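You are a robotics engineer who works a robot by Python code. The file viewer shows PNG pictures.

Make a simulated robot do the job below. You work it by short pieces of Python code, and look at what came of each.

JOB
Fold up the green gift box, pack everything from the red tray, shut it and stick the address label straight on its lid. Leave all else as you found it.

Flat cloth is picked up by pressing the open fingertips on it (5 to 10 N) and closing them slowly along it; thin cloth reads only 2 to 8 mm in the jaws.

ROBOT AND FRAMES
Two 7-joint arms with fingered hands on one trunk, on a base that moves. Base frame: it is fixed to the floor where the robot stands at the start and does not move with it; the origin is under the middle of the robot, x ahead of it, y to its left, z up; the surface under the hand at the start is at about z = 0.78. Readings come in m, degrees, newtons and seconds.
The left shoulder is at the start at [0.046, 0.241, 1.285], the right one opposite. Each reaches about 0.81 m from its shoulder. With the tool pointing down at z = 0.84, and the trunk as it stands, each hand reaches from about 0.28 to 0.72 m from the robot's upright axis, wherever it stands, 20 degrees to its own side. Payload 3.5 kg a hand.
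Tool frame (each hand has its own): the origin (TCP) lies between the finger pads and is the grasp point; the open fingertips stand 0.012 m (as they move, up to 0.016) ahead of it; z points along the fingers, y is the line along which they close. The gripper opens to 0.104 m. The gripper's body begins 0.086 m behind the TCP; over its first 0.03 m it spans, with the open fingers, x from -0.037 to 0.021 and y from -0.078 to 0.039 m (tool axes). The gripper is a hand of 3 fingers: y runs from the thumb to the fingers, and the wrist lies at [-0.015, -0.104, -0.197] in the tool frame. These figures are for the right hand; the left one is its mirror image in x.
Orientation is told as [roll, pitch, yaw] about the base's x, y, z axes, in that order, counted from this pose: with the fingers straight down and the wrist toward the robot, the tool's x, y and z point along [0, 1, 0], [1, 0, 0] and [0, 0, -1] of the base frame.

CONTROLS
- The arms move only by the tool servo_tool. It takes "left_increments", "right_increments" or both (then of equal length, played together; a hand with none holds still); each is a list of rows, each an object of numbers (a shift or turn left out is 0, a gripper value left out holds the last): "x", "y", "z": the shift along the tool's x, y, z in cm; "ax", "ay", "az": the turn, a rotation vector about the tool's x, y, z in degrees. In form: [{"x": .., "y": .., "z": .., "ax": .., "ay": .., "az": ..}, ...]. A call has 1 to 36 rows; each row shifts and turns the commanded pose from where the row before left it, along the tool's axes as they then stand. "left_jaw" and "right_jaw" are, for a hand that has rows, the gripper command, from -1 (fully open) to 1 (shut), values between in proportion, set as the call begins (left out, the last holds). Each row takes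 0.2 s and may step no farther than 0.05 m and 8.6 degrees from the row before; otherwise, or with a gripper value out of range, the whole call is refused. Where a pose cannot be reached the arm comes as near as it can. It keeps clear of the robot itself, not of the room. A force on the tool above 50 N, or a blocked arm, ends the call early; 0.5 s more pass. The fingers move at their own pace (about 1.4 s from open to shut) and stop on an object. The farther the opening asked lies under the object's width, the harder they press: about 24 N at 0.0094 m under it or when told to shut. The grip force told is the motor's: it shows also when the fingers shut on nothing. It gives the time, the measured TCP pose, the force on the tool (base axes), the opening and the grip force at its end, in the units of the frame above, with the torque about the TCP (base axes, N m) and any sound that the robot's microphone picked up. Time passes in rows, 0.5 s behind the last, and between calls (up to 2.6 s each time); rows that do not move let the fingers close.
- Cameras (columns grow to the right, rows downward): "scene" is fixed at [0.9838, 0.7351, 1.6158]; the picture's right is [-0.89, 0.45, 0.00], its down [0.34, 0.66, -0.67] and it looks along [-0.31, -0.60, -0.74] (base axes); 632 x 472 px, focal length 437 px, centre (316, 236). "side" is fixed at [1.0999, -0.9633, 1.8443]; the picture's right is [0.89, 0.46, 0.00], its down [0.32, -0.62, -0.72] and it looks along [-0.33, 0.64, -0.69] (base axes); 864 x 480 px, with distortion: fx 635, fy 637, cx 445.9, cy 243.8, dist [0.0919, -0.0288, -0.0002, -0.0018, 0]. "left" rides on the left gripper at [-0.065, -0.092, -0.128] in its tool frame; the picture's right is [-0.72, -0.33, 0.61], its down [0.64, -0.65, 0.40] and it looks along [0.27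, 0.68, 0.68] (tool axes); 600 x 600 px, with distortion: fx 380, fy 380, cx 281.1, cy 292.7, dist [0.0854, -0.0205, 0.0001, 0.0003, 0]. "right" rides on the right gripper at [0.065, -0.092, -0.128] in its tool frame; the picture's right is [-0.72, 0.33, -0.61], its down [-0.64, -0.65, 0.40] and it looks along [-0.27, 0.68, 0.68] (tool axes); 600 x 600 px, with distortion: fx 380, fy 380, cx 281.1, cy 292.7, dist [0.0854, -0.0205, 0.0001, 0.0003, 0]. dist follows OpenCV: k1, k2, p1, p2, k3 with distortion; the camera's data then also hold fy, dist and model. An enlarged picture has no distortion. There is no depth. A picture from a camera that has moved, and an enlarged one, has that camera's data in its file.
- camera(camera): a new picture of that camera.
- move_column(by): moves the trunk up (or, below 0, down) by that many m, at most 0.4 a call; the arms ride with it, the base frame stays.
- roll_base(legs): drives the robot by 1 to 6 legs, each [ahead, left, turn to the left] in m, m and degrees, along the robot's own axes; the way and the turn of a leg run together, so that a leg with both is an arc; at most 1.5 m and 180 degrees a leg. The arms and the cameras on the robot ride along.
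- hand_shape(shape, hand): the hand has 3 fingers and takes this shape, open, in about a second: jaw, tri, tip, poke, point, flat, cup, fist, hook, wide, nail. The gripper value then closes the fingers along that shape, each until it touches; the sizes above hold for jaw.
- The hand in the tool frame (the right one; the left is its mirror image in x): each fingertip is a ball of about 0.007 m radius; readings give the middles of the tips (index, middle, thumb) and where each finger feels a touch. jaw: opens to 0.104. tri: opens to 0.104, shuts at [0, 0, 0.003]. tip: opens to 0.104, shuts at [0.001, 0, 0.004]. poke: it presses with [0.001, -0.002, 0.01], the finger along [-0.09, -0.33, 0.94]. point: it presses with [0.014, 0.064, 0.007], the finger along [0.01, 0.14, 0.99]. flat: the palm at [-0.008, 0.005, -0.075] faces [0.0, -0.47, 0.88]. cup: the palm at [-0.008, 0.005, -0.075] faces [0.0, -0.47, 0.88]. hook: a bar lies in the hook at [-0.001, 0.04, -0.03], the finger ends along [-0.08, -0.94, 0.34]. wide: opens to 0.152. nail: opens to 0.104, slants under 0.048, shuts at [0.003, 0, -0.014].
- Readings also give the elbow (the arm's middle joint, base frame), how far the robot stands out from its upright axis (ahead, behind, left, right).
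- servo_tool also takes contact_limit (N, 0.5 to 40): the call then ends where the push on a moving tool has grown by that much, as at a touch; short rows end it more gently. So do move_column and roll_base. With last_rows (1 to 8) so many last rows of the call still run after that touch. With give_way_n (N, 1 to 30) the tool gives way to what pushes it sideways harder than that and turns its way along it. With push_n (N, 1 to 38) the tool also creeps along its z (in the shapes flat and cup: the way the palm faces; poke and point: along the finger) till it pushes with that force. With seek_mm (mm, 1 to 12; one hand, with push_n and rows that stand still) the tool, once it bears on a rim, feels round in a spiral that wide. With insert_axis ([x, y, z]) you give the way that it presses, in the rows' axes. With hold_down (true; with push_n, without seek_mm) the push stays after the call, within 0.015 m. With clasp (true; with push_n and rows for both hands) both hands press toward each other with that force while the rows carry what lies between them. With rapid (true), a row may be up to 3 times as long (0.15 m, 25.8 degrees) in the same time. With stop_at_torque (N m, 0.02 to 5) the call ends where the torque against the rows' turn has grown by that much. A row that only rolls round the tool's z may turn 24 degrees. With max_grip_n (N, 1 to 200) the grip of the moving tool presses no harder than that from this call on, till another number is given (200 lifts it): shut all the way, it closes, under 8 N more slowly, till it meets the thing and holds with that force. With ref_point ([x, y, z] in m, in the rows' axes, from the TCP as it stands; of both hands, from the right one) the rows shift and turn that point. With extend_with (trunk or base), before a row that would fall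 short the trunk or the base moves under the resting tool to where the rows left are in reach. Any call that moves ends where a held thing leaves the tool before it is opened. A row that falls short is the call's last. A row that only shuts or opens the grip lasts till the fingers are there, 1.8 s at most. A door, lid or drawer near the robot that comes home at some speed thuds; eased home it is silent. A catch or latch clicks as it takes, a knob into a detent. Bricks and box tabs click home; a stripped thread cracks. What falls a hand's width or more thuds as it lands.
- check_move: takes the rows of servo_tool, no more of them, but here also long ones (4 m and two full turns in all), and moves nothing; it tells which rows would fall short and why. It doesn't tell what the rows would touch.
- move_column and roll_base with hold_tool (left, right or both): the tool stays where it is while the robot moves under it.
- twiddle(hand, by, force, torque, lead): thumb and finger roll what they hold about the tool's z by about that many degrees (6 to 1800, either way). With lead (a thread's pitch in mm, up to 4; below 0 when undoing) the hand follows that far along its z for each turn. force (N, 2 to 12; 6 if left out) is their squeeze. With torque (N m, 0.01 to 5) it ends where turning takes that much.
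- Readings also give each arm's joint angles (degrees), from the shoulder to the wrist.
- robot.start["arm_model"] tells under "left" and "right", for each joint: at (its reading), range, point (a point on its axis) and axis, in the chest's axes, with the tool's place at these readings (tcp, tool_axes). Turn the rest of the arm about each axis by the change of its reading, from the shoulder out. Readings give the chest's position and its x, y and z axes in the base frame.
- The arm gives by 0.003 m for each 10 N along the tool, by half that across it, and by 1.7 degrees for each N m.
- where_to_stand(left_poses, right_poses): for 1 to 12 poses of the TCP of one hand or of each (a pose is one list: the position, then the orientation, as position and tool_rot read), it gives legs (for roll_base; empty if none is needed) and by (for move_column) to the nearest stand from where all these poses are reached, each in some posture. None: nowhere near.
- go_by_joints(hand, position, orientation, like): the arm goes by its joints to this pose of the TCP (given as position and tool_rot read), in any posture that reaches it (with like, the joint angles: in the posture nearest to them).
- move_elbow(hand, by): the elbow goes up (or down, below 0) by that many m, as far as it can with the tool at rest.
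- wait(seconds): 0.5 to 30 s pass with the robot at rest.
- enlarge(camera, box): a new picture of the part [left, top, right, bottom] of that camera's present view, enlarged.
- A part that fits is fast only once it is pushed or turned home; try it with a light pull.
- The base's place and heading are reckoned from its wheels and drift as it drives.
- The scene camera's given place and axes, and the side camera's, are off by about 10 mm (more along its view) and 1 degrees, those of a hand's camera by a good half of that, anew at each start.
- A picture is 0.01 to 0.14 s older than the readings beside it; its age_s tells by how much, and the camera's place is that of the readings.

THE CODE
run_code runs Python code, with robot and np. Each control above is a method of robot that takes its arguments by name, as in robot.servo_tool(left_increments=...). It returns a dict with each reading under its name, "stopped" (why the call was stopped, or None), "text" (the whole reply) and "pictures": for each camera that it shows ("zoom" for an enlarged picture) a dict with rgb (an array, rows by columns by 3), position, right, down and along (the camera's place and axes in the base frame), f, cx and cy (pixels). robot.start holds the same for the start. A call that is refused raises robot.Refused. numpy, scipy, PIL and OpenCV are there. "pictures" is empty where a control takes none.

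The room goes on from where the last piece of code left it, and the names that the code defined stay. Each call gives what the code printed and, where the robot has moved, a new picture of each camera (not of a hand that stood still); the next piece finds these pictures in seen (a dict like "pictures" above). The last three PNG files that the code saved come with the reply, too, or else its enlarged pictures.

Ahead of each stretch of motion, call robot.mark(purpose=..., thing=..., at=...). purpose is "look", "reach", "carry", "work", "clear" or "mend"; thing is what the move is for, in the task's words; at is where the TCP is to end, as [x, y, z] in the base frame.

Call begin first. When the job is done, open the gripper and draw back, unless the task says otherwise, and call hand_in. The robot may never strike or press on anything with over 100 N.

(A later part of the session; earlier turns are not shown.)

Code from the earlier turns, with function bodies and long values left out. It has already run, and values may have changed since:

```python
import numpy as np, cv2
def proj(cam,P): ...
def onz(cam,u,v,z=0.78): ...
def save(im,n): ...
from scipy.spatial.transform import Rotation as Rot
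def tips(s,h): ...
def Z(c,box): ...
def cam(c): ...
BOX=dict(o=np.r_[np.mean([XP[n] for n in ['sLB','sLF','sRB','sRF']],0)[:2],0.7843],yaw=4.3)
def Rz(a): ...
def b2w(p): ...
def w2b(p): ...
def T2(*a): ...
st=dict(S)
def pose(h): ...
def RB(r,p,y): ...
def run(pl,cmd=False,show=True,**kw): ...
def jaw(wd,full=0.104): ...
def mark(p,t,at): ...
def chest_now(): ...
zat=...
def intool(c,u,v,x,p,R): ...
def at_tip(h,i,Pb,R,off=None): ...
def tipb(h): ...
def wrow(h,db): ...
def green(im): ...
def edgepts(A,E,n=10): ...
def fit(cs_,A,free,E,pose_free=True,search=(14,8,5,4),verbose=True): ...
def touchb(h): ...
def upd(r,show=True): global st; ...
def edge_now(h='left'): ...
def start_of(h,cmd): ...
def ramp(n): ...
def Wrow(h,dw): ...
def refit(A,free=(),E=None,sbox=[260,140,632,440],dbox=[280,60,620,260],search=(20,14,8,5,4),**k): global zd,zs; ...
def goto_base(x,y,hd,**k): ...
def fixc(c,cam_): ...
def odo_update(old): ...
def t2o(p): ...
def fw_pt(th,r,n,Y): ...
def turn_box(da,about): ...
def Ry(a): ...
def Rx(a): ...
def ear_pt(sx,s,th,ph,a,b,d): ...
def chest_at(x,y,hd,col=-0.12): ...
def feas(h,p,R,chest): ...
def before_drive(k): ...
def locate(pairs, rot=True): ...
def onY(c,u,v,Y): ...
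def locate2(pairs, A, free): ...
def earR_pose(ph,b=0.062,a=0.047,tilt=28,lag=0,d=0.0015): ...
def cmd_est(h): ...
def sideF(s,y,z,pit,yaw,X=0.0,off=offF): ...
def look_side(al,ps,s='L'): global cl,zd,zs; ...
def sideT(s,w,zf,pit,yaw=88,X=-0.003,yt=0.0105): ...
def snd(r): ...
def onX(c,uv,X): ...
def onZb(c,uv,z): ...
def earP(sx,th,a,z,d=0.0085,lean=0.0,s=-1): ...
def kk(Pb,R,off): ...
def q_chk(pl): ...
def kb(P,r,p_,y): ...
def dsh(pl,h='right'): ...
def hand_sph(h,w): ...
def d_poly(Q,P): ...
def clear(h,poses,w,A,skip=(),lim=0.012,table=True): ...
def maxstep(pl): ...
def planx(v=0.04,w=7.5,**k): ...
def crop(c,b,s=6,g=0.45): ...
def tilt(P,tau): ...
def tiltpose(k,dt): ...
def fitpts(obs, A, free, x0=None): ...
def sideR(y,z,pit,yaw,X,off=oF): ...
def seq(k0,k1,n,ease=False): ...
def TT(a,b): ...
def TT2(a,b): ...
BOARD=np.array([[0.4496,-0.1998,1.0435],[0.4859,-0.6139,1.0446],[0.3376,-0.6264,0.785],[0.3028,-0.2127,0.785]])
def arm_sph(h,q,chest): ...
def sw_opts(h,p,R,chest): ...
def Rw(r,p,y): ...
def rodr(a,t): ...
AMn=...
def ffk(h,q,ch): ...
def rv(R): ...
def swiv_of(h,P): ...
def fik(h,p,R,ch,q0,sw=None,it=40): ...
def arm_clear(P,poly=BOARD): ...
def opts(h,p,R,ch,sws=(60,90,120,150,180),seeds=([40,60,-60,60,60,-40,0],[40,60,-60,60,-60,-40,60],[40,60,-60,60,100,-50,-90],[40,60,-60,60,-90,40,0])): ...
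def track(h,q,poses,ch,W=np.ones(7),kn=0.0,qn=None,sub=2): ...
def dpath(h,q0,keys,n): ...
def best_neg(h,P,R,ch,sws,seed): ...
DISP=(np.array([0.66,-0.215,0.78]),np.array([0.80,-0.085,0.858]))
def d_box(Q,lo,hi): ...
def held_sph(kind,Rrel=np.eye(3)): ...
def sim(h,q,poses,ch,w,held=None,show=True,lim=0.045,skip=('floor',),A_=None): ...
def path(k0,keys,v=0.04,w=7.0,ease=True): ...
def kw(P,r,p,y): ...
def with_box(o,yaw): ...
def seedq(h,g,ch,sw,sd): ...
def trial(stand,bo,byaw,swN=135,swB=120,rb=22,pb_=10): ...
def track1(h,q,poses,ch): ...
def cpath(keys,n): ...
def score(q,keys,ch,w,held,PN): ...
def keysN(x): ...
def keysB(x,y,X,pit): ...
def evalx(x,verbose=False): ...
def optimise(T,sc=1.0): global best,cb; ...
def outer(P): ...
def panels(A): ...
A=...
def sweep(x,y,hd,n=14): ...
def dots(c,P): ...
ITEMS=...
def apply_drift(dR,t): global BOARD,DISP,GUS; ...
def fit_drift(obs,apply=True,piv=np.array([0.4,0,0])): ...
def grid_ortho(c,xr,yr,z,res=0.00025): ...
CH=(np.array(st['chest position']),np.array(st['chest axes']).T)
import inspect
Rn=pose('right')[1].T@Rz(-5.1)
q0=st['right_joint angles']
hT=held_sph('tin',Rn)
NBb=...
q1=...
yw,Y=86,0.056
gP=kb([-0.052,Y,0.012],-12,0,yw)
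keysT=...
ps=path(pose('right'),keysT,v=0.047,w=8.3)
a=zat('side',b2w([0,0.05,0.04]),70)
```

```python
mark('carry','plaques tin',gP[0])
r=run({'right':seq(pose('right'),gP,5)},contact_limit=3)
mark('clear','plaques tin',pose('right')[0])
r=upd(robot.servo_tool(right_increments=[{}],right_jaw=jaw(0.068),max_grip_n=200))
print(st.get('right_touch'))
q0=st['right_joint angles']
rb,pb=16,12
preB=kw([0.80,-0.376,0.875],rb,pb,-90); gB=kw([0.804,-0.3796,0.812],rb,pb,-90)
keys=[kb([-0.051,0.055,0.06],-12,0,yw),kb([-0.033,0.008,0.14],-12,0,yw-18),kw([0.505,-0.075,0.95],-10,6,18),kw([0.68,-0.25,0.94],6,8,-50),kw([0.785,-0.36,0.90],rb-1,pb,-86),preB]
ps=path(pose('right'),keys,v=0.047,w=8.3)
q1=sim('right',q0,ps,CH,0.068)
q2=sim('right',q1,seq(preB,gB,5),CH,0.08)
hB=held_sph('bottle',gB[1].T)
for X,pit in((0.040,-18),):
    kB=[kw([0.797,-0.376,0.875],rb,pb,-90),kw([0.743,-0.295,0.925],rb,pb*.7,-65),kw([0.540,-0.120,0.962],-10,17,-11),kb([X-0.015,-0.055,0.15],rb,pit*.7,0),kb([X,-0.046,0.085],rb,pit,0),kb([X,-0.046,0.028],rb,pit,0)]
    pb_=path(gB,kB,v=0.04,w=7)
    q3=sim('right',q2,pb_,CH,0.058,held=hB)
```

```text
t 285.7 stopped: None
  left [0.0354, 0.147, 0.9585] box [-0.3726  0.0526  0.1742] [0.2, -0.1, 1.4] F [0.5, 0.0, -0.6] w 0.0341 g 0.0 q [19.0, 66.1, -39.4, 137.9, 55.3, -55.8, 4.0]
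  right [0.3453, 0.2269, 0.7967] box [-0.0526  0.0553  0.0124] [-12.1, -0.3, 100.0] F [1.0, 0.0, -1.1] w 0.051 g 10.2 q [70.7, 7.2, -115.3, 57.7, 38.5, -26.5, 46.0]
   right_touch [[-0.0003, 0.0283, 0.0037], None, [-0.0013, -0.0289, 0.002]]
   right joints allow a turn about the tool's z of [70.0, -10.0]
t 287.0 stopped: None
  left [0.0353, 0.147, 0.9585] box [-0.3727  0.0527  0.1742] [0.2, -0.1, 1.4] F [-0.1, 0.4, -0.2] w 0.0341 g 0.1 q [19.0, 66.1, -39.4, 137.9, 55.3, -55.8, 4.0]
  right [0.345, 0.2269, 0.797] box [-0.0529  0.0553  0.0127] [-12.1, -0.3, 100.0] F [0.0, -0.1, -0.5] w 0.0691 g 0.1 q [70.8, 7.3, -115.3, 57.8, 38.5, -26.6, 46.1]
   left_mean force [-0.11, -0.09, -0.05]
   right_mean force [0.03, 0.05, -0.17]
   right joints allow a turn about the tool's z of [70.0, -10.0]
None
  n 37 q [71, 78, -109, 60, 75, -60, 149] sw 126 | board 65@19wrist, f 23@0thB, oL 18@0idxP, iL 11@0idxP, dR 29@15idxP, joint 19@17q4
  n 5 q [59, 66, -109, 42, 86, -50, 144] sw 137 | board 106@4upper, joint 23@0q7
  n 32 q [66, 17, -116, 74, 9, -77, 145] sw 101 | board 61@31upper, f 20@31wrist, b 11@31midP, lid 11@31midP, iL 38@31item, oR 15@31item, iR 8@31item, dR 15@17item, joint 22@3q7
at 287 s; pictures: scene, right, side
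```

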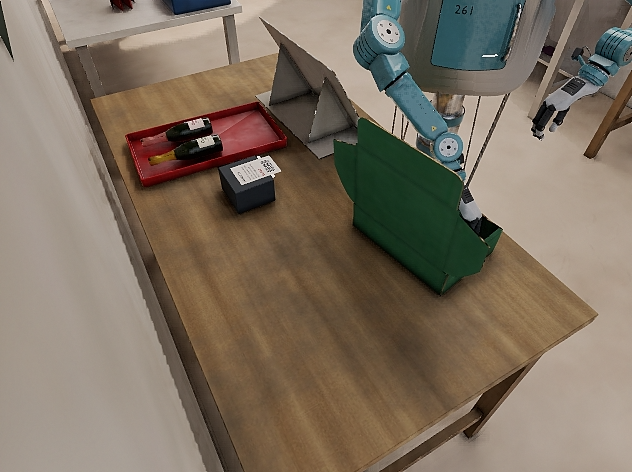

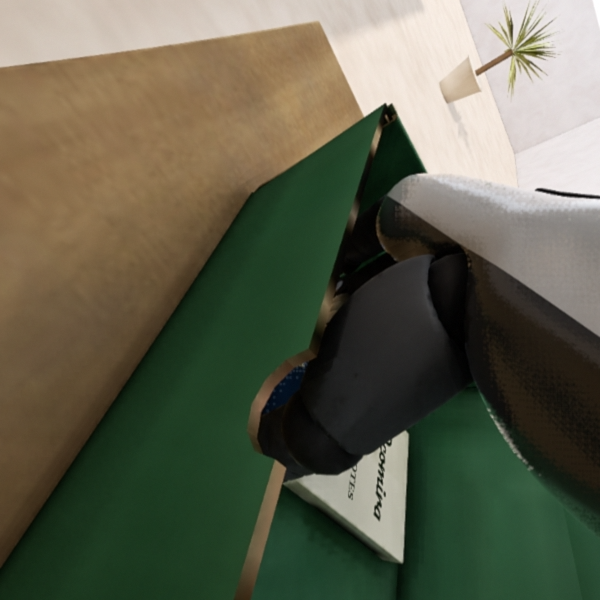

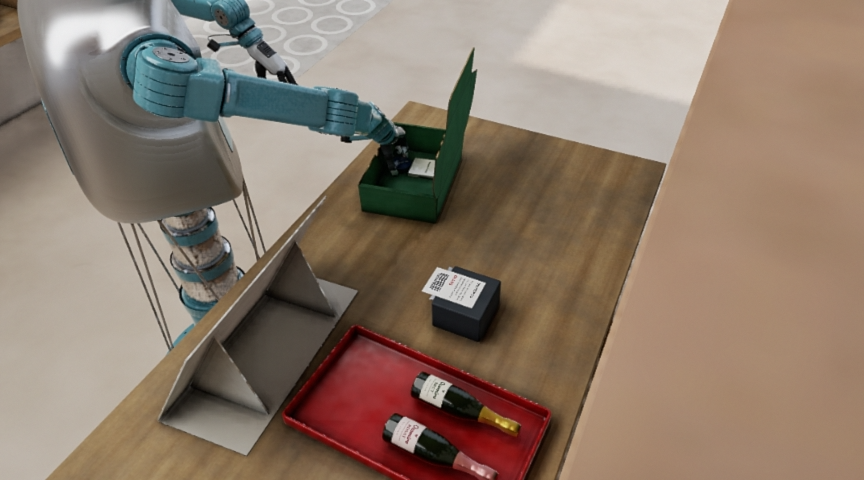

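```python
preB=kw([0.799,-0.376,0.878],rb,pb,-90)
keys=[kb([-0.051,0.055,0.06],-12,0,yw-2),kb([-0.033,0.008,0.14],-12,0,yw-20),kw([0.505,-0.075,0.95],-8,6,16),kw([0.68,-0.25,0.94],6,8,-48),preB]
ps=path(pose('right'),keys,v=0.048,w=8.4)
q1=sim('right',q0,ps,CH,0.068)
if len(ps)<=36:
    mark('reach','BRUT bottle',gB[0])
    r=run({'right':ps})
    r=upd(robot.hand_shape(shape='jaw',hand='right'))
    T=tips(st,'right'); print(T.round(4))
    cr=cam('right'); 
    BP=np.array([ITEMS[k] for k in('brut0','brut1','ros0','ros1')])
    save(dots(cr,np.vstack([BP,T])),'a.png')
    a=zat('side',[0.82,-0.42,0.82],110); save(dots(a,np.vstack([BP,T])),'b.png')
    a=zat('side',b2w([0,0.05,0.04]),70); save(a['rgb'],'c.png')
```

```text
n 37 q [70, 79, -107, 61, 75, -61, 149] sw 125 | board 64@19wrist, f 22@0thB, oL 18@0idxP, iL 11@0idxP, dR 29@15idxP, joint 18@17q4
at 287 s; pictures: none, as the robot has not moved
```

```python
preB=kw([0.795,-0.372,0.888],rb,pb,-82)
keys=[kb([-0.051,0.055,0.06],-12,0,yw-2),kb([-0.033,0.008,0.14],-12,0,yw-20),kw([0.505,-0.075,0.95],-8,6,16),kw([0.68,-0.25,0.94],6,8,-46),preB]
ps=path(pose('right'),keys,v=0.048,w=8.4)
q1=sim('right',q0,ps,CH,0.068)
if len(ps)<=36:
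    mark('reach','BRUT bottle',gB[0])
    r=run({'right':ps})
    r=upd(robot.hand_shape(shape='jaw',hand='right'))
    T=tips(st,'right'); print(T.round(4))
    cr=cam('right'); 
    BP=np.array([ITEMS[k] for k in('brut0','brut1','ros0','ros1')])
    save(dots(cr,np.vstack([BP,T])),'a.png')
    a=zat('side',[0.82,-0.42,0.82],110); save(dots(a,np.vstack([BP,T])),'b.png')
    a=zat('side',b2w([0,0.05,0.04]),70); save(a['rgb'],'c.png')
```

```text
n 35 q [72, 83, -108, 68, 70, -59, 146] sw 124 | board 64@19wrist, f 23@0thB, oL 18@0idxP, iL 11@0idxP, dR 31@14midP, joint 18@17q4
t 294.4 stopped: None
  left [0.0354, 0.1471, 0.9585] box [-0.3726  0.0527  0.1742] [0.2, -0.1, 1.4] F [0.3, 0.5, 0.4] w 0.0341 g 0.1 q [18.9, 66.0, -39.5, 137.8, 55.2, -55.7, 3.9]
  right [0.792, -0.3711, 0.8893] box [ 0.2363 -0.633   0.105 ] [15.9, 11.7, -82.2] F [-1.0, 0.5, 0.7] w 0.0693 g 0.1 q [66.0, 83.3, -100.1, 69.3, 68.2, -60.5, 146.4]
   right joints allow a turn about the tool's z of [50.0, -90.0]
t 295.3 stopped: None
  left [0.0353, 0.147, 0.9585] box [-0.3727  0.0527  0.1742] [0.2, -0.1, 1.4] F [0.1, -0.8, 0.8] w 0.0341 g 0.1 q [18.9, 66.0, -39.5, 137.8, 55.2, -55.7, 3.9]
  right [0.7918, -0.3711, 0.8897] box [ 0.2361 -0.6329  0.1054] [16.0, 11.7, -82.0] F [-0.2, -0.4, 1.2] w 0.0938 g 0.0 q [66.0, 83.4, -100.1, 69.4, 68.1, -60.6, 146.5]
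[[ 0.8061 -0.4266  0.8767]
 [ 0.7902 -0.4221  0.8714]
 [ 0.7851 -0.3128  0.9   ]]
at 296 s; pictures: scene, right, side, a.png, b.png, c.png
```

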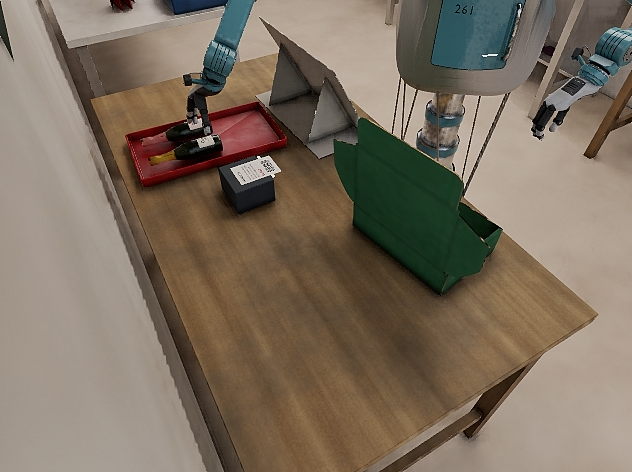

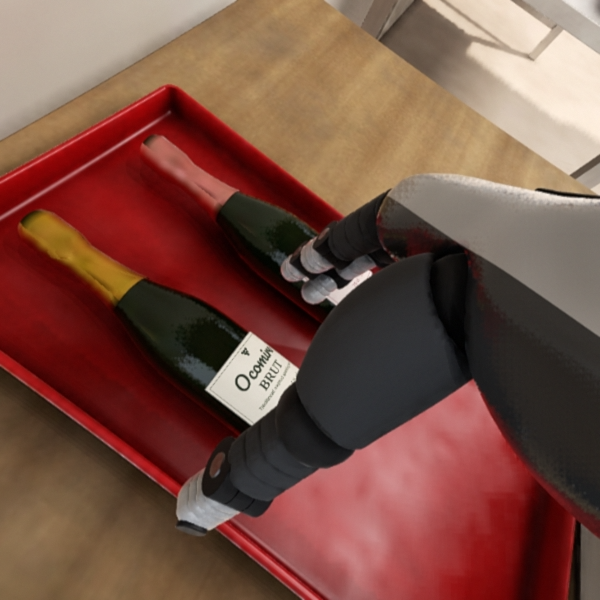

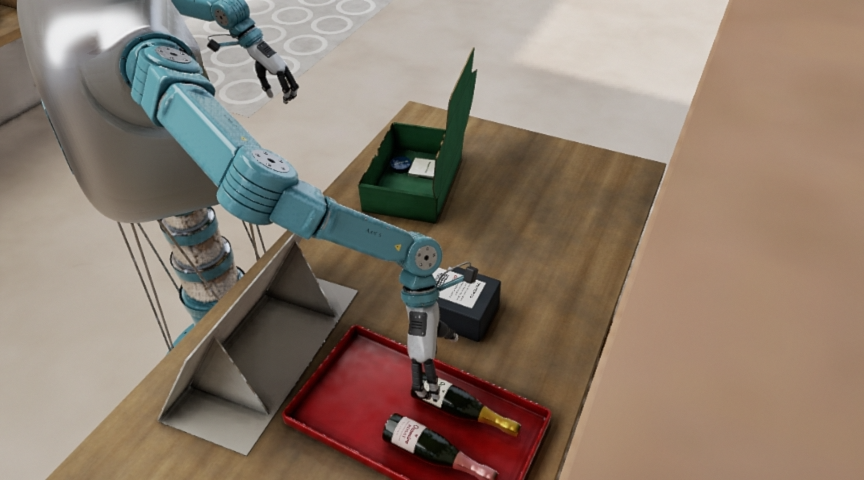

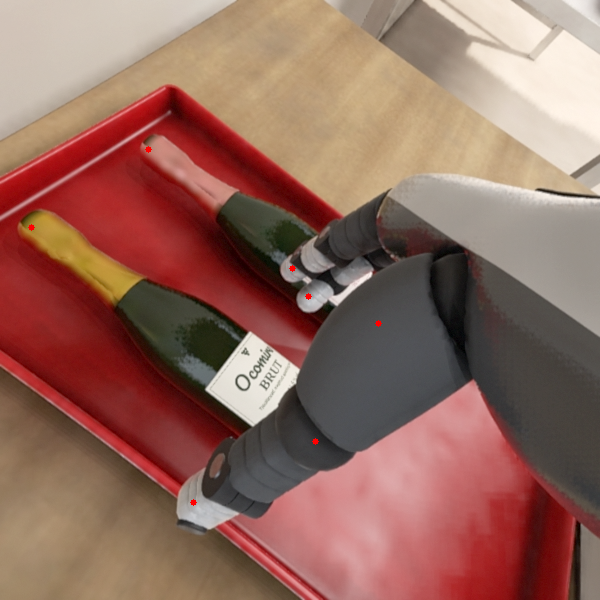

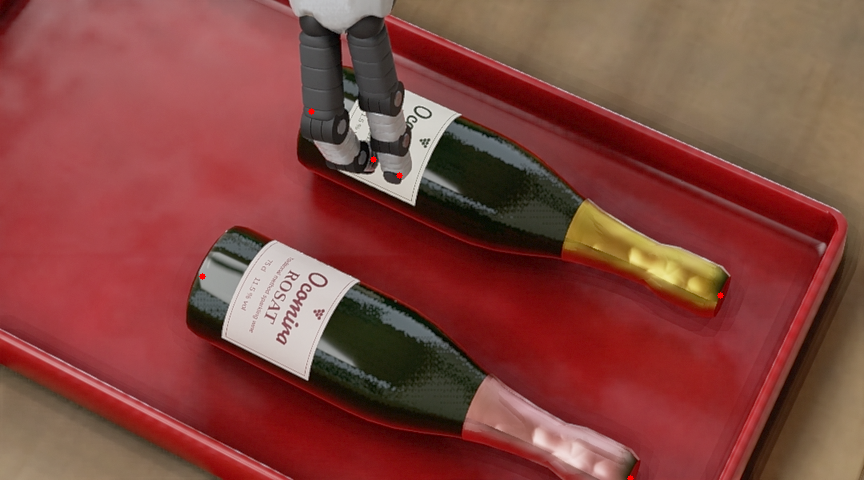

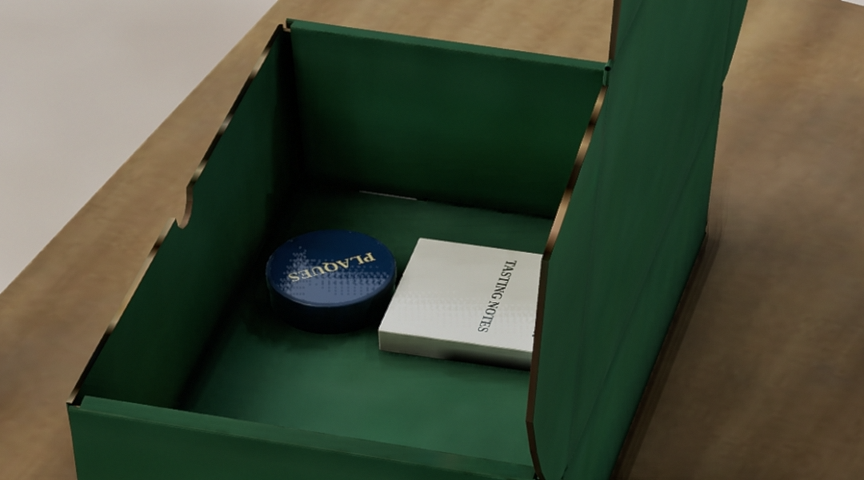

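```python
q0=st['right_joint angles']
gB=kw([0.806,-0.3805,0.8135],rb,pb,-90)
zt=gB[1][:,2]; print(zt)
ab=(gB[0]-0.04*np.array([0.15,zt[1],zt[2]]),gB[1])
ps=path(pose('right'),[ab,gB],v=0.013,w=3)
q1=sim('right',q0,ps,CH,0.08); print(len(ps),q_chk({'right':ps}))
mark('reach','BRUT bottle',gB[0])
r=run({'right':ps},right_jaw=jaw(0.08))
T=tips(st,'right'); print(T.round(4),st.get('right_touch'))
a=zat('side',[0.82,-0.40,0.82],90); save(dots(a,np.vstack([BP,T])),'a.png')
b=zat('scene',[0.82,-0.40,0.82],60); save(dots(b,np.vstack([BP,T])),'b.png')
```

```text
[ 0.27563736  0.19985754 -0.94025582]
  n 7 q [55, 67, -102, 42, 83, -52, 143] sw 133 | board 101@6upper, joint 25@2q7
7 every row is in reach
t 298.1 stopped: None
  left [0.0353, 0.1471, 0.9585] box [-0.3727  0.0528  0.1742] [0.2, -0.1, 1.4] F [-0.1, 1.0, 0.4] w 0.0341 g 0.1 q [18.9, 66.0, -39.5, 137.8, 55.2, -55.7, 3.9]
  right [0.8066, -0.3816, 0.8144] box [ 0.2479 -0.6467  0.0301] [16.0, 12.2, -90.0] F [0.3, -0.6, -0.8] w 0.083 g 0.1 q [54.0, 66.2, -99.7, 40.4, 82.2, -51.8, 142.1]
   right joints allow a turn about the tool's z of [10.0, -70.0]
[[ 0.8141 -0.4269  0.8026]
 [ 0.7967 -0.4266  0.7974]
 [ 0.8075 -0.3344  0.8223]] None
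at 298 s; pictures: scene, right, side, a.png, b.png
```

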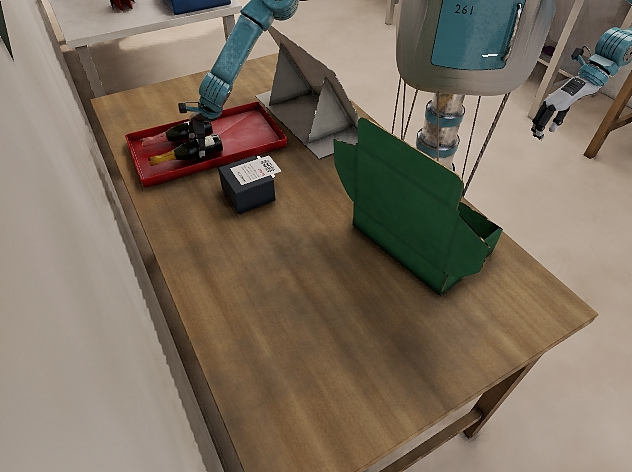

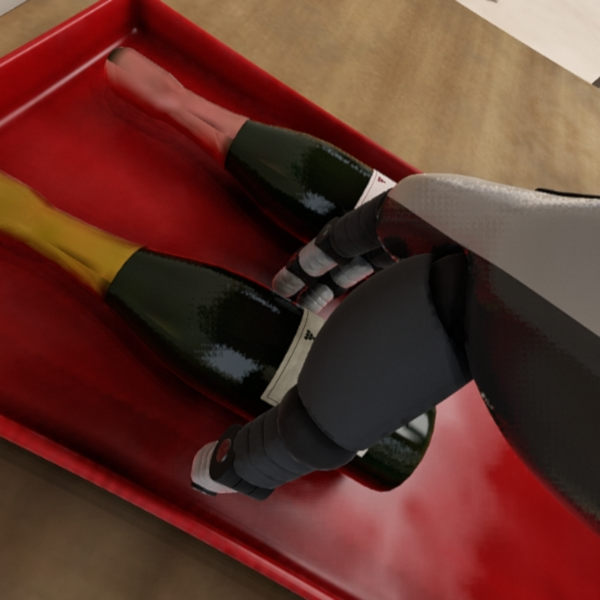

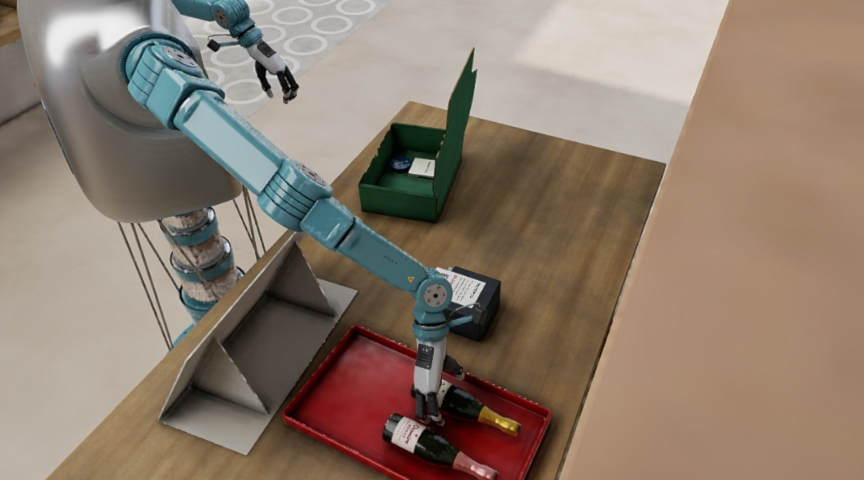

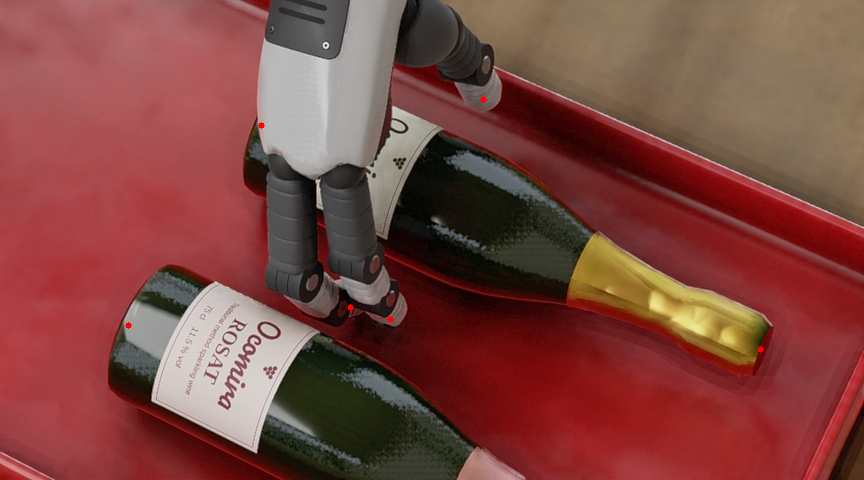

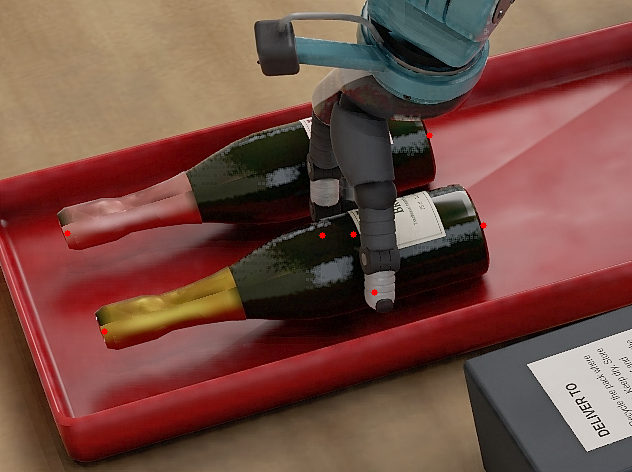

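```python
mark('reach','BRUT bottle',gB[0])
r=upd(robot.servo_tool(right_increments=[{}]*2,right_jaw=1))
print(st.get('right_touch'),st['right_fingertips'],st['right_wrist_torque'])
T=tips(st,'right')
a=zat('side',[0.82,-0.40,0.82],90); save(dots(a,np.vstack([BP,T])),'a.png')
```

```text
t 301.3 stopped: None
  left [0.0353, 0.147, 0.9586] box [-0.3727  0.0527  0.1743] [0.2, -0.1, 1.4] F [1.3, 0.6, 0.5] w 0.0341 g 0.0 q [18.9, 66.0, -39.5, 137.8, 55.2, -55.7, 3.9]
  right [0.8068, -0.3818, 0.8142] box [ 0.2481 -0.6469  0.0299] [16.0, 12.2, -90.0] F [-0.4, -0.8, -1.3] w 0.0442 g 24.4 q [54.0, 66.1, -99.7, 40.4, 82.1, -51.8, 142.2]
   left_mean force [0.03, 0.02, -0.11]
   right_mean force [0.07, -0.15, -0.14]
   right_touch [[0.006, 0.0289, 0.0049], [-0.0114, 0.0278, 0.003], [-0.0006, -0.0238, 0.002]]
   right joints allow a turn about the tool's z of [10.0, -70.0]
[[0.006, 0.0289, 0.0049], [-0.0114, 0.0278, 0.003], [-0.0006, -0.0238, 0.002]] [[0.0064, 0.0329, 0.0049], [-0.0116, 0.0315, 0.0046], [-0.0008, -0.0284, 0.0032]] [-0.05, -0.06, 0.01]
at 301 s; pictures: scene, right, side, a.png
```

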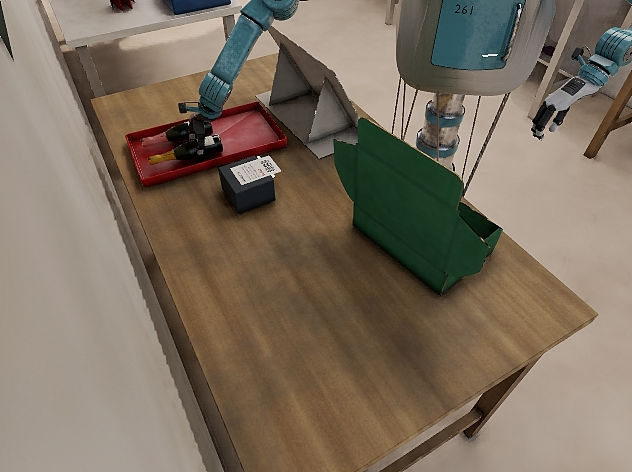

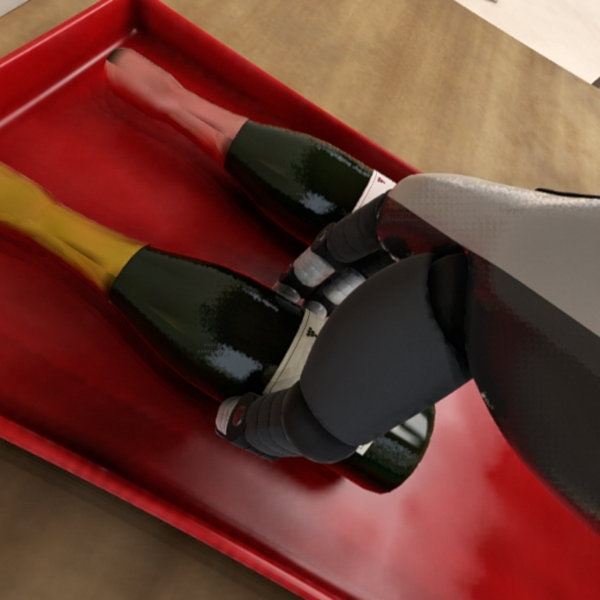

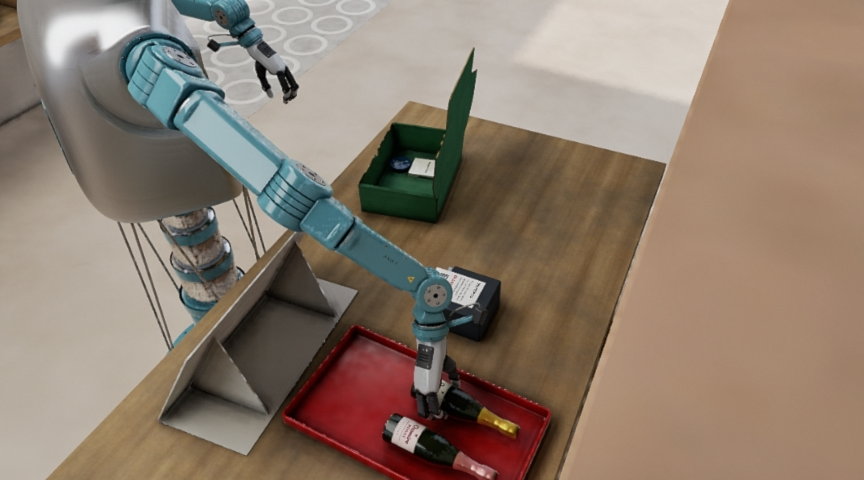

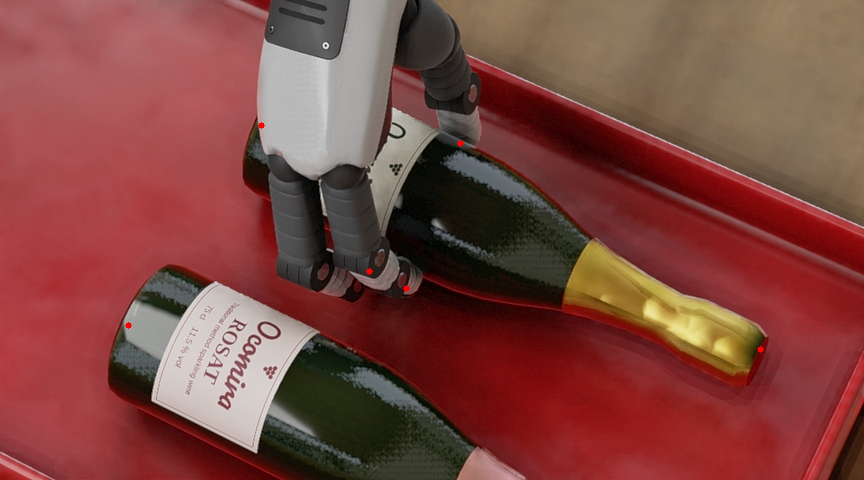

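```python
gB=pose('right'); p0B=gB
up=kw([0.797,-0.377,0.882],rb,pb,-89)
ps=path(gB,[kw([0.805,-0.381,0.84],rb,pb,-90),up],v=0.012,w=5)
mark('carry','BRUT bottle',b2w([0.04,-0.046,0.029]))
r=run({'right':ps+[ps[-1]]})
print(len(ps),st.get('right_touch'),st['right_fingertips'],st['right_wrist_torque'],st['right_contact_force'])
p,R=pose('right')
Bt=(np.array([ITEMS['brut0'],ITEMS['brut1']])+[[0,-0.001,0],[0,-0.005,0]]-gB[0])@gB[1]
Bw=p+Bt@R.T
a=zat('side',p+[0.03,0,0],100); save(dots(a,Bw),'a.png')
b=zat('scene',p+[0.03,0,0],60); save(dots(b,Bw),'b.png')
```

```text
t 302.9 stopped: None
  left [0.0355, 0.1469, 0.9586] box [-0.3726  0.0525  0.1743] [0.2, -0.1, 1.4] F [-0.5, 0.6, 0.4] w 0.0341 g 0.0 q [18.9, 66.0, -39.5, 137.8, 55.2, -55.7, 3.9]
  right [0.7973, -0.3771, 0.8811] box [ 0.24   -0.6401  0.0968] [16.0, 12.1, -89.2] F [-0.3, -0.2, -3.2] w 0.0439 g 24.1 q [63.0, 79.7, -97.6, 62.5, 71.7, -62.0, 148.9]
   right_touch [[0.0044, 0.0285, 0.0049], [-0.0112, 0.0277, 0.0029], [0.0, -0.0242, 0.0023]]
   right joints allow a turn about the tool's z of [30.0, -90.0]
6 [[0.0044, 0.0285, 0.0049], [-0.0112, 0.0277, 0.0029], [0.0, -0.0242, 0.0023]] [[0.0064, 0.0329, 0.0049], [-0.0116, 0.0315, 0.0046], [-0.0009, -0.0285, 0.003]] [0.01, -0.01, 0.01] [-0.3, -0.2, -3.2]
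at 303 s; pictures: scene, right, side, a.png, b.png
```

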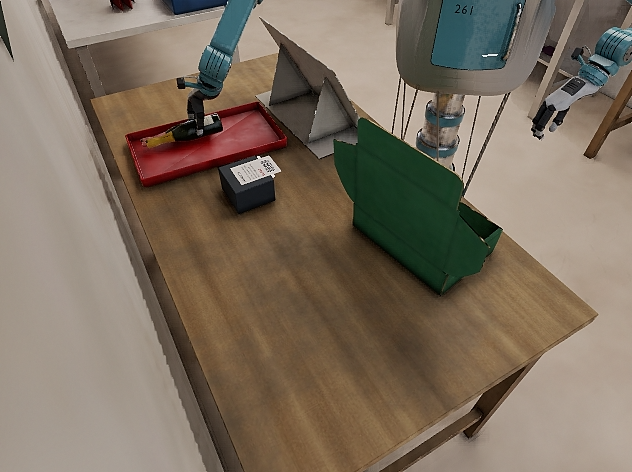

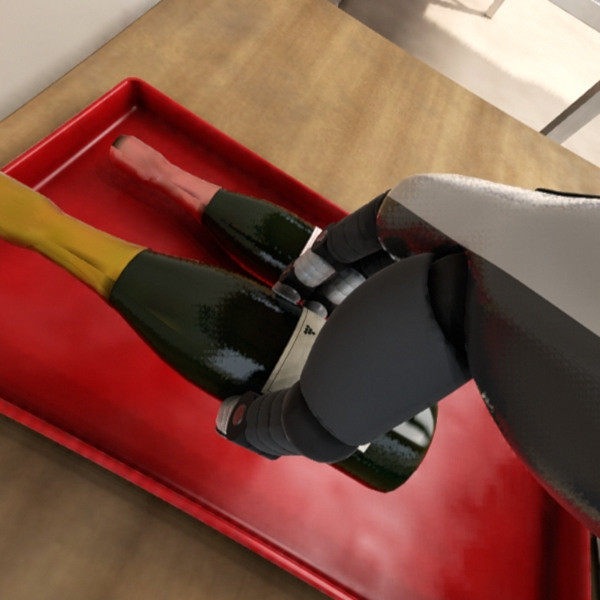

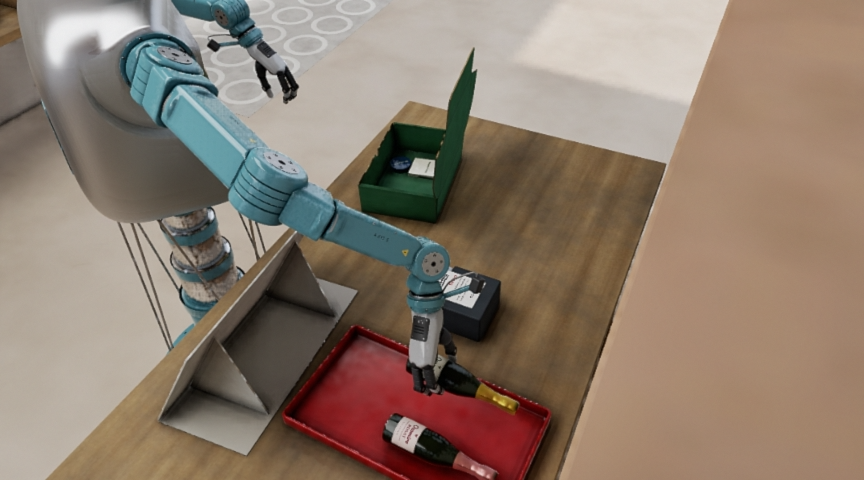

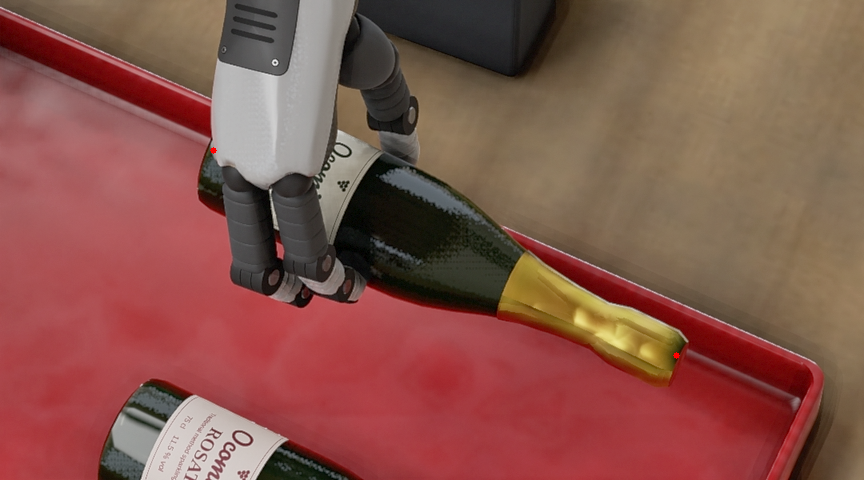

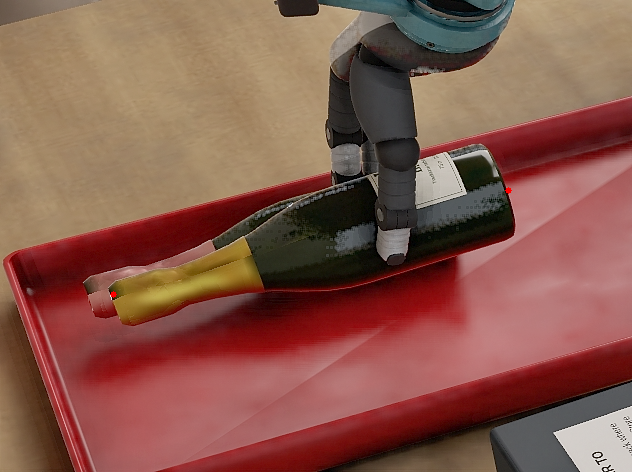

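```python
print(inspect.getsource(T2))
neck=T2(a,(680,360),b,(118,305)); print('neck',neck, Bw)
```

```text
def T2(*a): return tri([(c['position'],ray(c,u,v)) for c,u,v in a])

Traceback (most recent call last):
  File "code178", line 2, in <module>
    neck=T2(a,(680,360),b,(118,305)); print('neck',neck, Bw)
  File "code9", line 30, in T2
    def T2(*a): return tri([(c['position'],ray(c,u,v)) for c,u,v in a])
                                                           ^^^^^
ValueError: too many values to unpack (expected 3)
at 303 s; pictures: none, as the robot has not moved
```

```python
neck=T2((a,680,360),(b,118,305)); print('neck',neck, Bw)
nk=np.array(neck[0] if isinstance(neck,tuple) else neck)
p,R=pose('right')
ctr=np.array([0,0.0022,0.0005])   # bottle axis point at the grip, tool frame
ax=(nk-p)@R-ctr; print(np.linalg.norm(ax)); ax/=np.linalg.norm(ax); print('axis tool',ax, 'world',R@ax)
def bottle_sph(ctr,ax,g=0.075):
    s=np.array([0.029,0.06,0.09,0.12,0.15,0.18,0.203]); r_=np.array([0.035,0.029,0.029,0.023,0.016,0.014,0.015])
    return ctr+np.outer(s-g,ax),r_
hB=bottle_sph(ctr,ax)
def placeB(X,Ybase,pit,tilt,dz=0,ax_=None,g=0.075,yawd=0,rad=0.029):
    ax_=ax if ax_ is None else ax_
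    R0=RB(16,pit,0); d=R0@ax_; t=Rz(BOX['yaw']+yawd)@np.array([0,np.cos(np.radians(tilt)),np.sin(np.radians(tilt))])
    v=np.cross(d,t); R1=Rot.from_rotvec(v/np.linalg.norm(v)*np.arcsin(np.linalg.norm(v))).as_matrix()@R0
    base=b2w([X,Ybase,rad+dz]); return (base+g*t-R1@ctr,R1)
q0=st['right_joint angles']
gE=placeB(0.040,-0.120,-18,2.2); print(w2b(gE[0]))
for v1,v2,v3 in (((0.743,-0.295,0.925,-65),(0.540,-0.120,0.962,-11),(0.025,-0.055)),((0.73,-0.30,0.93,-62),(0.525,-0.125,0.96,-8),(0.01,-0.058)),((0.72,-0.30,0.93,-58),(0.515,-0.12,0.96,-2),(0.005,-0.058))):
    kB=[kw(v1[:3],rb,pb*.7,v1[3]),kw(v2[:3],-10,17,v2[3]),kb([v3[0],v3[1],0.15],rb,-12,0),placeB(0.038,-0.120,-18,2.2,0.06),placeB(0.040,-0.120,-18,2.2,0.025)]
    ps=path(pose('right'),kB,v=0.035,w=6)
    q3=sim('right',q0,ps,CH,0.05,held=hB)
q4=sim('right',q3,seq(ps[-1],gE,4),CH,0.068,held=hB)
```

```text
neck [ 0.93682441 -0.37649562  0.87423078] [[ 0.72234435 -0.3766912   0.87989746]
 [ 0.93641055 -0.37855265  0.87990592]]
0.13950964857343315
axis tool [0.94861394 0.00396964 0.31641086] world [ 0.99891279  0.01901397 -0.04256409]
[ 0.03776181 -0.04521329  0.03164339]
  n 28 q [63, 23, -108, 83, 2, -79, 142] sw 93 | board 43@27upper, f 41@27wrist, b 21@27mid, lid 16@27midP, oL 45@26item, iL 38@26item, oR 16@27item, iR 9@27item, dR 16@15item, disp 40@11item, joint 19@18q6
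  n 29 q [63, 23, -107, 83, 2, -79, 142] sw 93 | board 41@28upper, f 41@28wrist, b 21@28mid, lid 16@28midP, oL 45@27item, iL 38@27item, oR 16@28item, iR 9@28item, dR 33@18idxP, disp 41@12item, joint 18@19q6
  n 30 q [62, 23, -106, 83, 1, -79, 141] sw 91 | board 37@29upper, f 41@29wrist, b 21@29mid, lid 16@29midP, oL 45@28item, iL 38@28item, oR 16@29item, iR 9@29item, dR 39@19idxP, disp 41@12item, joint 17@20q6
  n 4 q [60, 21, -106, 77, -1, -76, 143] sw 92 | board 28@3upper, f 19@3wrist, b 12@3midP, lid 12@3midP, oL 45@1item, iL 38@2item, oR 16@3item, iR 9@3item, joint 29@3q7
at 303 s; pictures: none, as the robot has not moved
```

```python
def simd(h,q,poses,ch,w,held=None,A_=None,skip=('floor',)):
    o=track(h,q,poses,ch,sub=1); PN={k:b2w(v) for k,v in panels(A_ or A).items() if not k.startswith(('slot','fe','be')) and k not in skip}
    Hs,r0,nm=hand_sph(h,w)
    if held is not None: Hs=np.vstack([Hs,held[0]]); r0=np.r_[r0,held[1]]
    QQ=[];RR_=[];mg=1e9;er=0
    s1_=np.linspace(0.2,1,6)[:,None]; s2_=np.linspace(0.15,1,7)[:,None]
    for (qq,P,e),(p,R) in zip(o,poses):
        QQ.append(np.vstack([p+Hs@R.T,P[1]*(1-s1_)+P[3]*s1_,P[3]*(1-s2_)+P[5]*s2_])); RR_.append(np.r_[r0,[0.058]*6,[0.047]*7])
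        mg=min(mg,np.minimum(qq-AMn[h]['lo'],AMn[h]['hi']-qq).min()); er=max(er,e)
    Q=np.vstack(QQ); r_=np.concatenate(RR_); W={}
    for k,V in [('board',BOARD)]+list(PN.items()): W[k]=(d_poly(Q,V)-r_).min()
    W['disp']=(d_box(Q,*DISP)-r_).min(); W['joint']=mg; W['err']=er; W['sw']=swiv_of(h,o[-1][1]); W['q']=o[-1][0]
    return W
def keysC(x,fin):
    return [kw(x[0:3],x[3],x[4],x[5]),kw(x[6:9],x[9],x[10],x[11]),kb(x[12:15],x[15],x[16],x[17])]+fin
fin=[placeB(0.038,-0.120,-18,2.2,0.06),placeB(0.040,-0.120,-18,2.2,0.0)]
x0=np.array([0.73,-0.30,0.93,16,8,-62, 0.525,-0.125,0.96,-10,17,-8, 0.01,-0.058,0.15,16,-12,0.])
sc=np.array([0.01]*3+[4]*3+[0.01]*3+[4]*3+[0.008]*3+[3]*3)
def costC(x,q,k0,fin,held):
    ps=path(k0,keysC(x,fin),v=0.045,w=8,ease=False); W=simd('right',q,ps,CH,0.05,held)
    c=len(ps)*0.3+max(0,0.05-W['board'])*400+max(0,0.028-W['dR'])*600+max(0,0.035-W['disp'])*600+max(0,14-W['joint'])*1+W['err']*2000+max(0,0.012-W['oR'])*900+max(0,0.011-W['lid'])*900+max(0,0.015-W['f'])*900
    c+=0.02*np.sum(((x-x0)/sc)**2)
    return c,W,len(ps)
import time
rng=np.random.default_rng(0); t0=time.time(); bx=x0.copy(); bc,bW,bn=costC(bx,q0,pose('right'),fin,hB); it=0
while time.time()-t0<45:
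    it+=1; x=bx+sc*rng.normal(size=18)*(rng.random(18)<0.35)
    c,W,n=costC(x,q0,pose('right'),fin,hB)
    if c<bc: bx,bc,bW,bn=x,c,W,n
print(it,bc,bn,bx.round(3).tolist()); print({k:np.round(v,3) for k,v in bW.items()})
```

```text
257 6.848894009236472 21 [0.727, -0.277, 0.946, 11.712, 4.104, -61.402, 0.516, -0.113, 0.968, -11.985, 22.007, -15.354, 0.001, -0.05, 0.142, 15.469, -15.517, -6.579]
{'board': np.float64(0.05), 'f': np.float64(0.019), 'b': np.float64(0.014), 'lid': np.float64(0.014), 'tuck': np.float64(0.079), 'oL': np.float64(0.045), 'iL': np.float64(0.038), 'dL': np.float64(0.067), 'oR': np.float64(0.016), 'iR': np.float64(0.009), 'dR': np.float64(0.032), 'disp': np.float64(0.044), 'joint': np.float64(14.213), 'err': np.float64(0.0), 'sw': np.float64(99.742), 'q': array([  64.305,   18.95 , -114.404,   76.771,    4.085,  -76.119,  148.199])}
at 303 s; pictures: none, as the robot has not moved
```

```python
xB=bx.copy()
fin2=[placeB(0.038,-0.120,-18,2.2,0.062),placeB(0.040,-0.120,-18,2.2,0.028)]
ps=path(pose('right'),keysC(xB,fin2),v=0.033,w=6)
q3=sim('right',q0,ps,CH,0.05,held=hB); print(q_chk({'right':ps}))
mark('carry','BRUT bottle',gE[0])
r=run({'right':ps})
print(st.get('right_touch'),st['right_elbow'])
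p,R=pose('right'); Bw=p+(ctr+np.outer([-0.075,0.14],ax))@R.T; print(w2b(Bw))
a=zat('side',b2w([0,0.0,0.05]),90); save(dots(a,Bw),'a.png')
cl=cam('left'); save(dots(cl,Bw),'b.png')
```

```text
n 29 q [67, 22, -113, 83, 6, -79, 146] sw 99 | board 61@28upper, f 44@28wrist, b 21@28mid, lid 16@28midP, oL 45@27item, iL 38@27item, oR 16@28item, iR 9@28item, dR 32@15item, disp 44@11item, joint 14@19q6
every row is in reach
t 309.1 stopped: None
  left [0.0355, 0.1471, 0.9585] box [-0.3725  0.0527  0.1742] [0.2, -0.1, 1.4] F [0.5, 0.0, -1.0] w 0.0341 g 0.1 q [18.9, 66.0, -39.5, 137.8, 55.2, -55.8, 4.0]
  right [0.4582, 0.1519, 0.8411] box [ 0.0388 -0.0448  0.0568] [20.4, -18.1, 13.5] F [-0.1, 0.7, -4.0] w 0.0429 g 23.7 q [68.4, 20.2, -115.5, 81.9, 7.3, -78.7, 147.4]
   right_touch [[0.0052, 0.0275, 0.0058], [-0.0113, 0.0259, 0.0038], [0.0007, -0.0253, 0.0016]]
   right joints allow a turn about the tool's z of [130.0, -120.0]
[[0.0052, 0.0275, 0.0058], [-0.0113, 0.0259, 0.0038], [0.0007, -0.0253, 0.0016]] [0.4521, -0.1467, 1.1518]
[[ 0.04092193 -0.1195988   0.05451502]
 [ 0.04127804  0.09527921  0.06174767]]
at 309 s; pictures: scene, right, side, a.png, b.png
```

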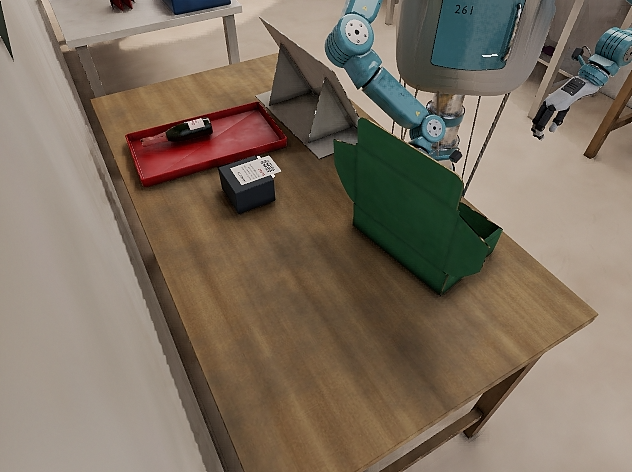

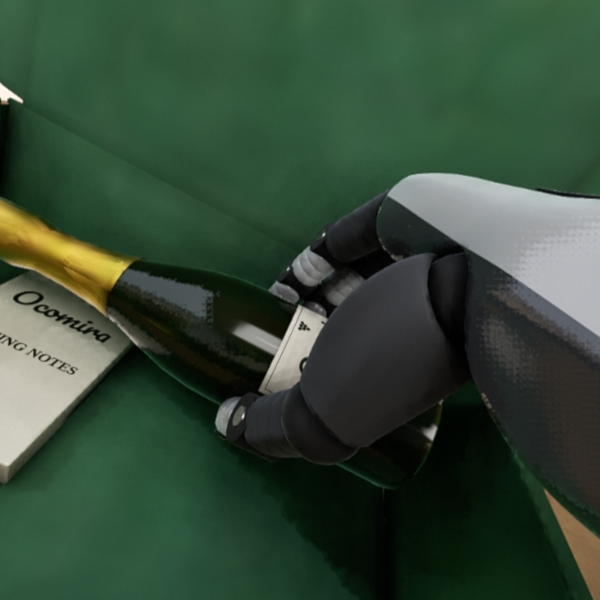

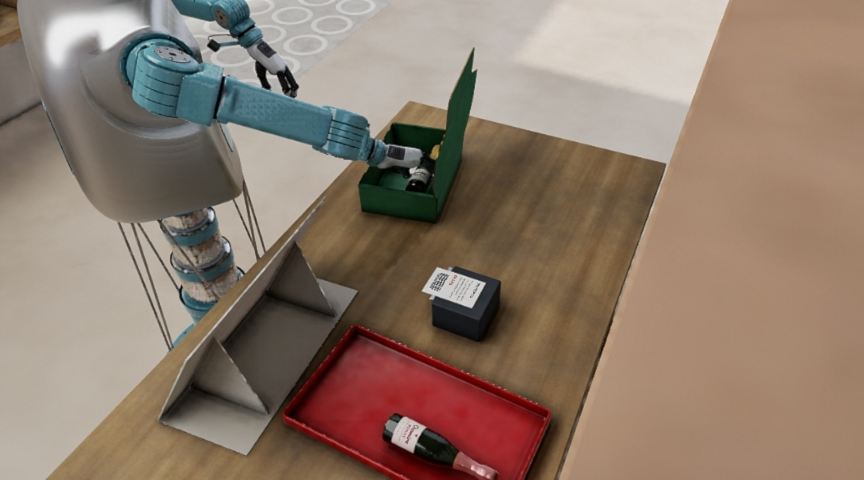

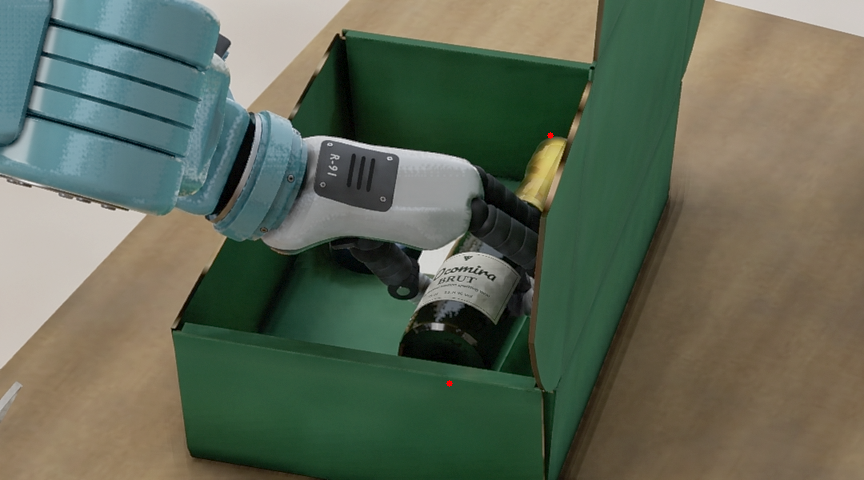

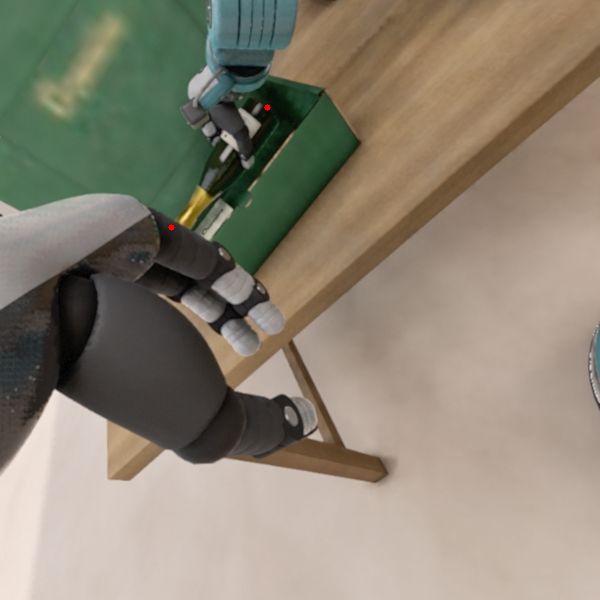

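```python
PROF=np.array([[0,0.029],[0.09,0.029],[0.115,0.0255],[0.147,0.0165],[0.175,0.012],[0.195,0.0135],[0.215,0.0125]])
def draw_bottle(c,base,d,col=(255,0,0),im=None,ss=(0,0.018,0.071,0.147,0.215)):
    im=np.clip((c['rgb']/255.)**0.6*255,0,255).astype('uint8').copy() if im is None else im
    u=np.cross(d,[0,0,1]); u/=np.linalg.norm(u); v=np.cross(d,u)
    for s in ss:
        r_=np.interp(s,*PROF.T); th=np.linspace(0,2*np.pi,40)
        P=base+s*d+r_*(np.outer(np.cos(th),u)+np.outer(np.sin(th),v))
        cv2.polylines(im,[np.round(proj(c,P)*16).astype(np.int32)],False,col,1,cv2.LINE_AA,4)
    return im
d=R@ax; base=Bw[0]
zs=zat('side',b2w([0.04,-0.01,0.05]),60); zl=Z('left',[150,70,320,240]); zr=cam('right')
save(draw_bottle(zs,base,d),'a.png'); save(draw_bottle(zl,base,d),'b.png'); save(draw_bottle(zr,base,d),'c.png')
```

```text
at 309 s; pictures: a.png, b.png, c.png
```

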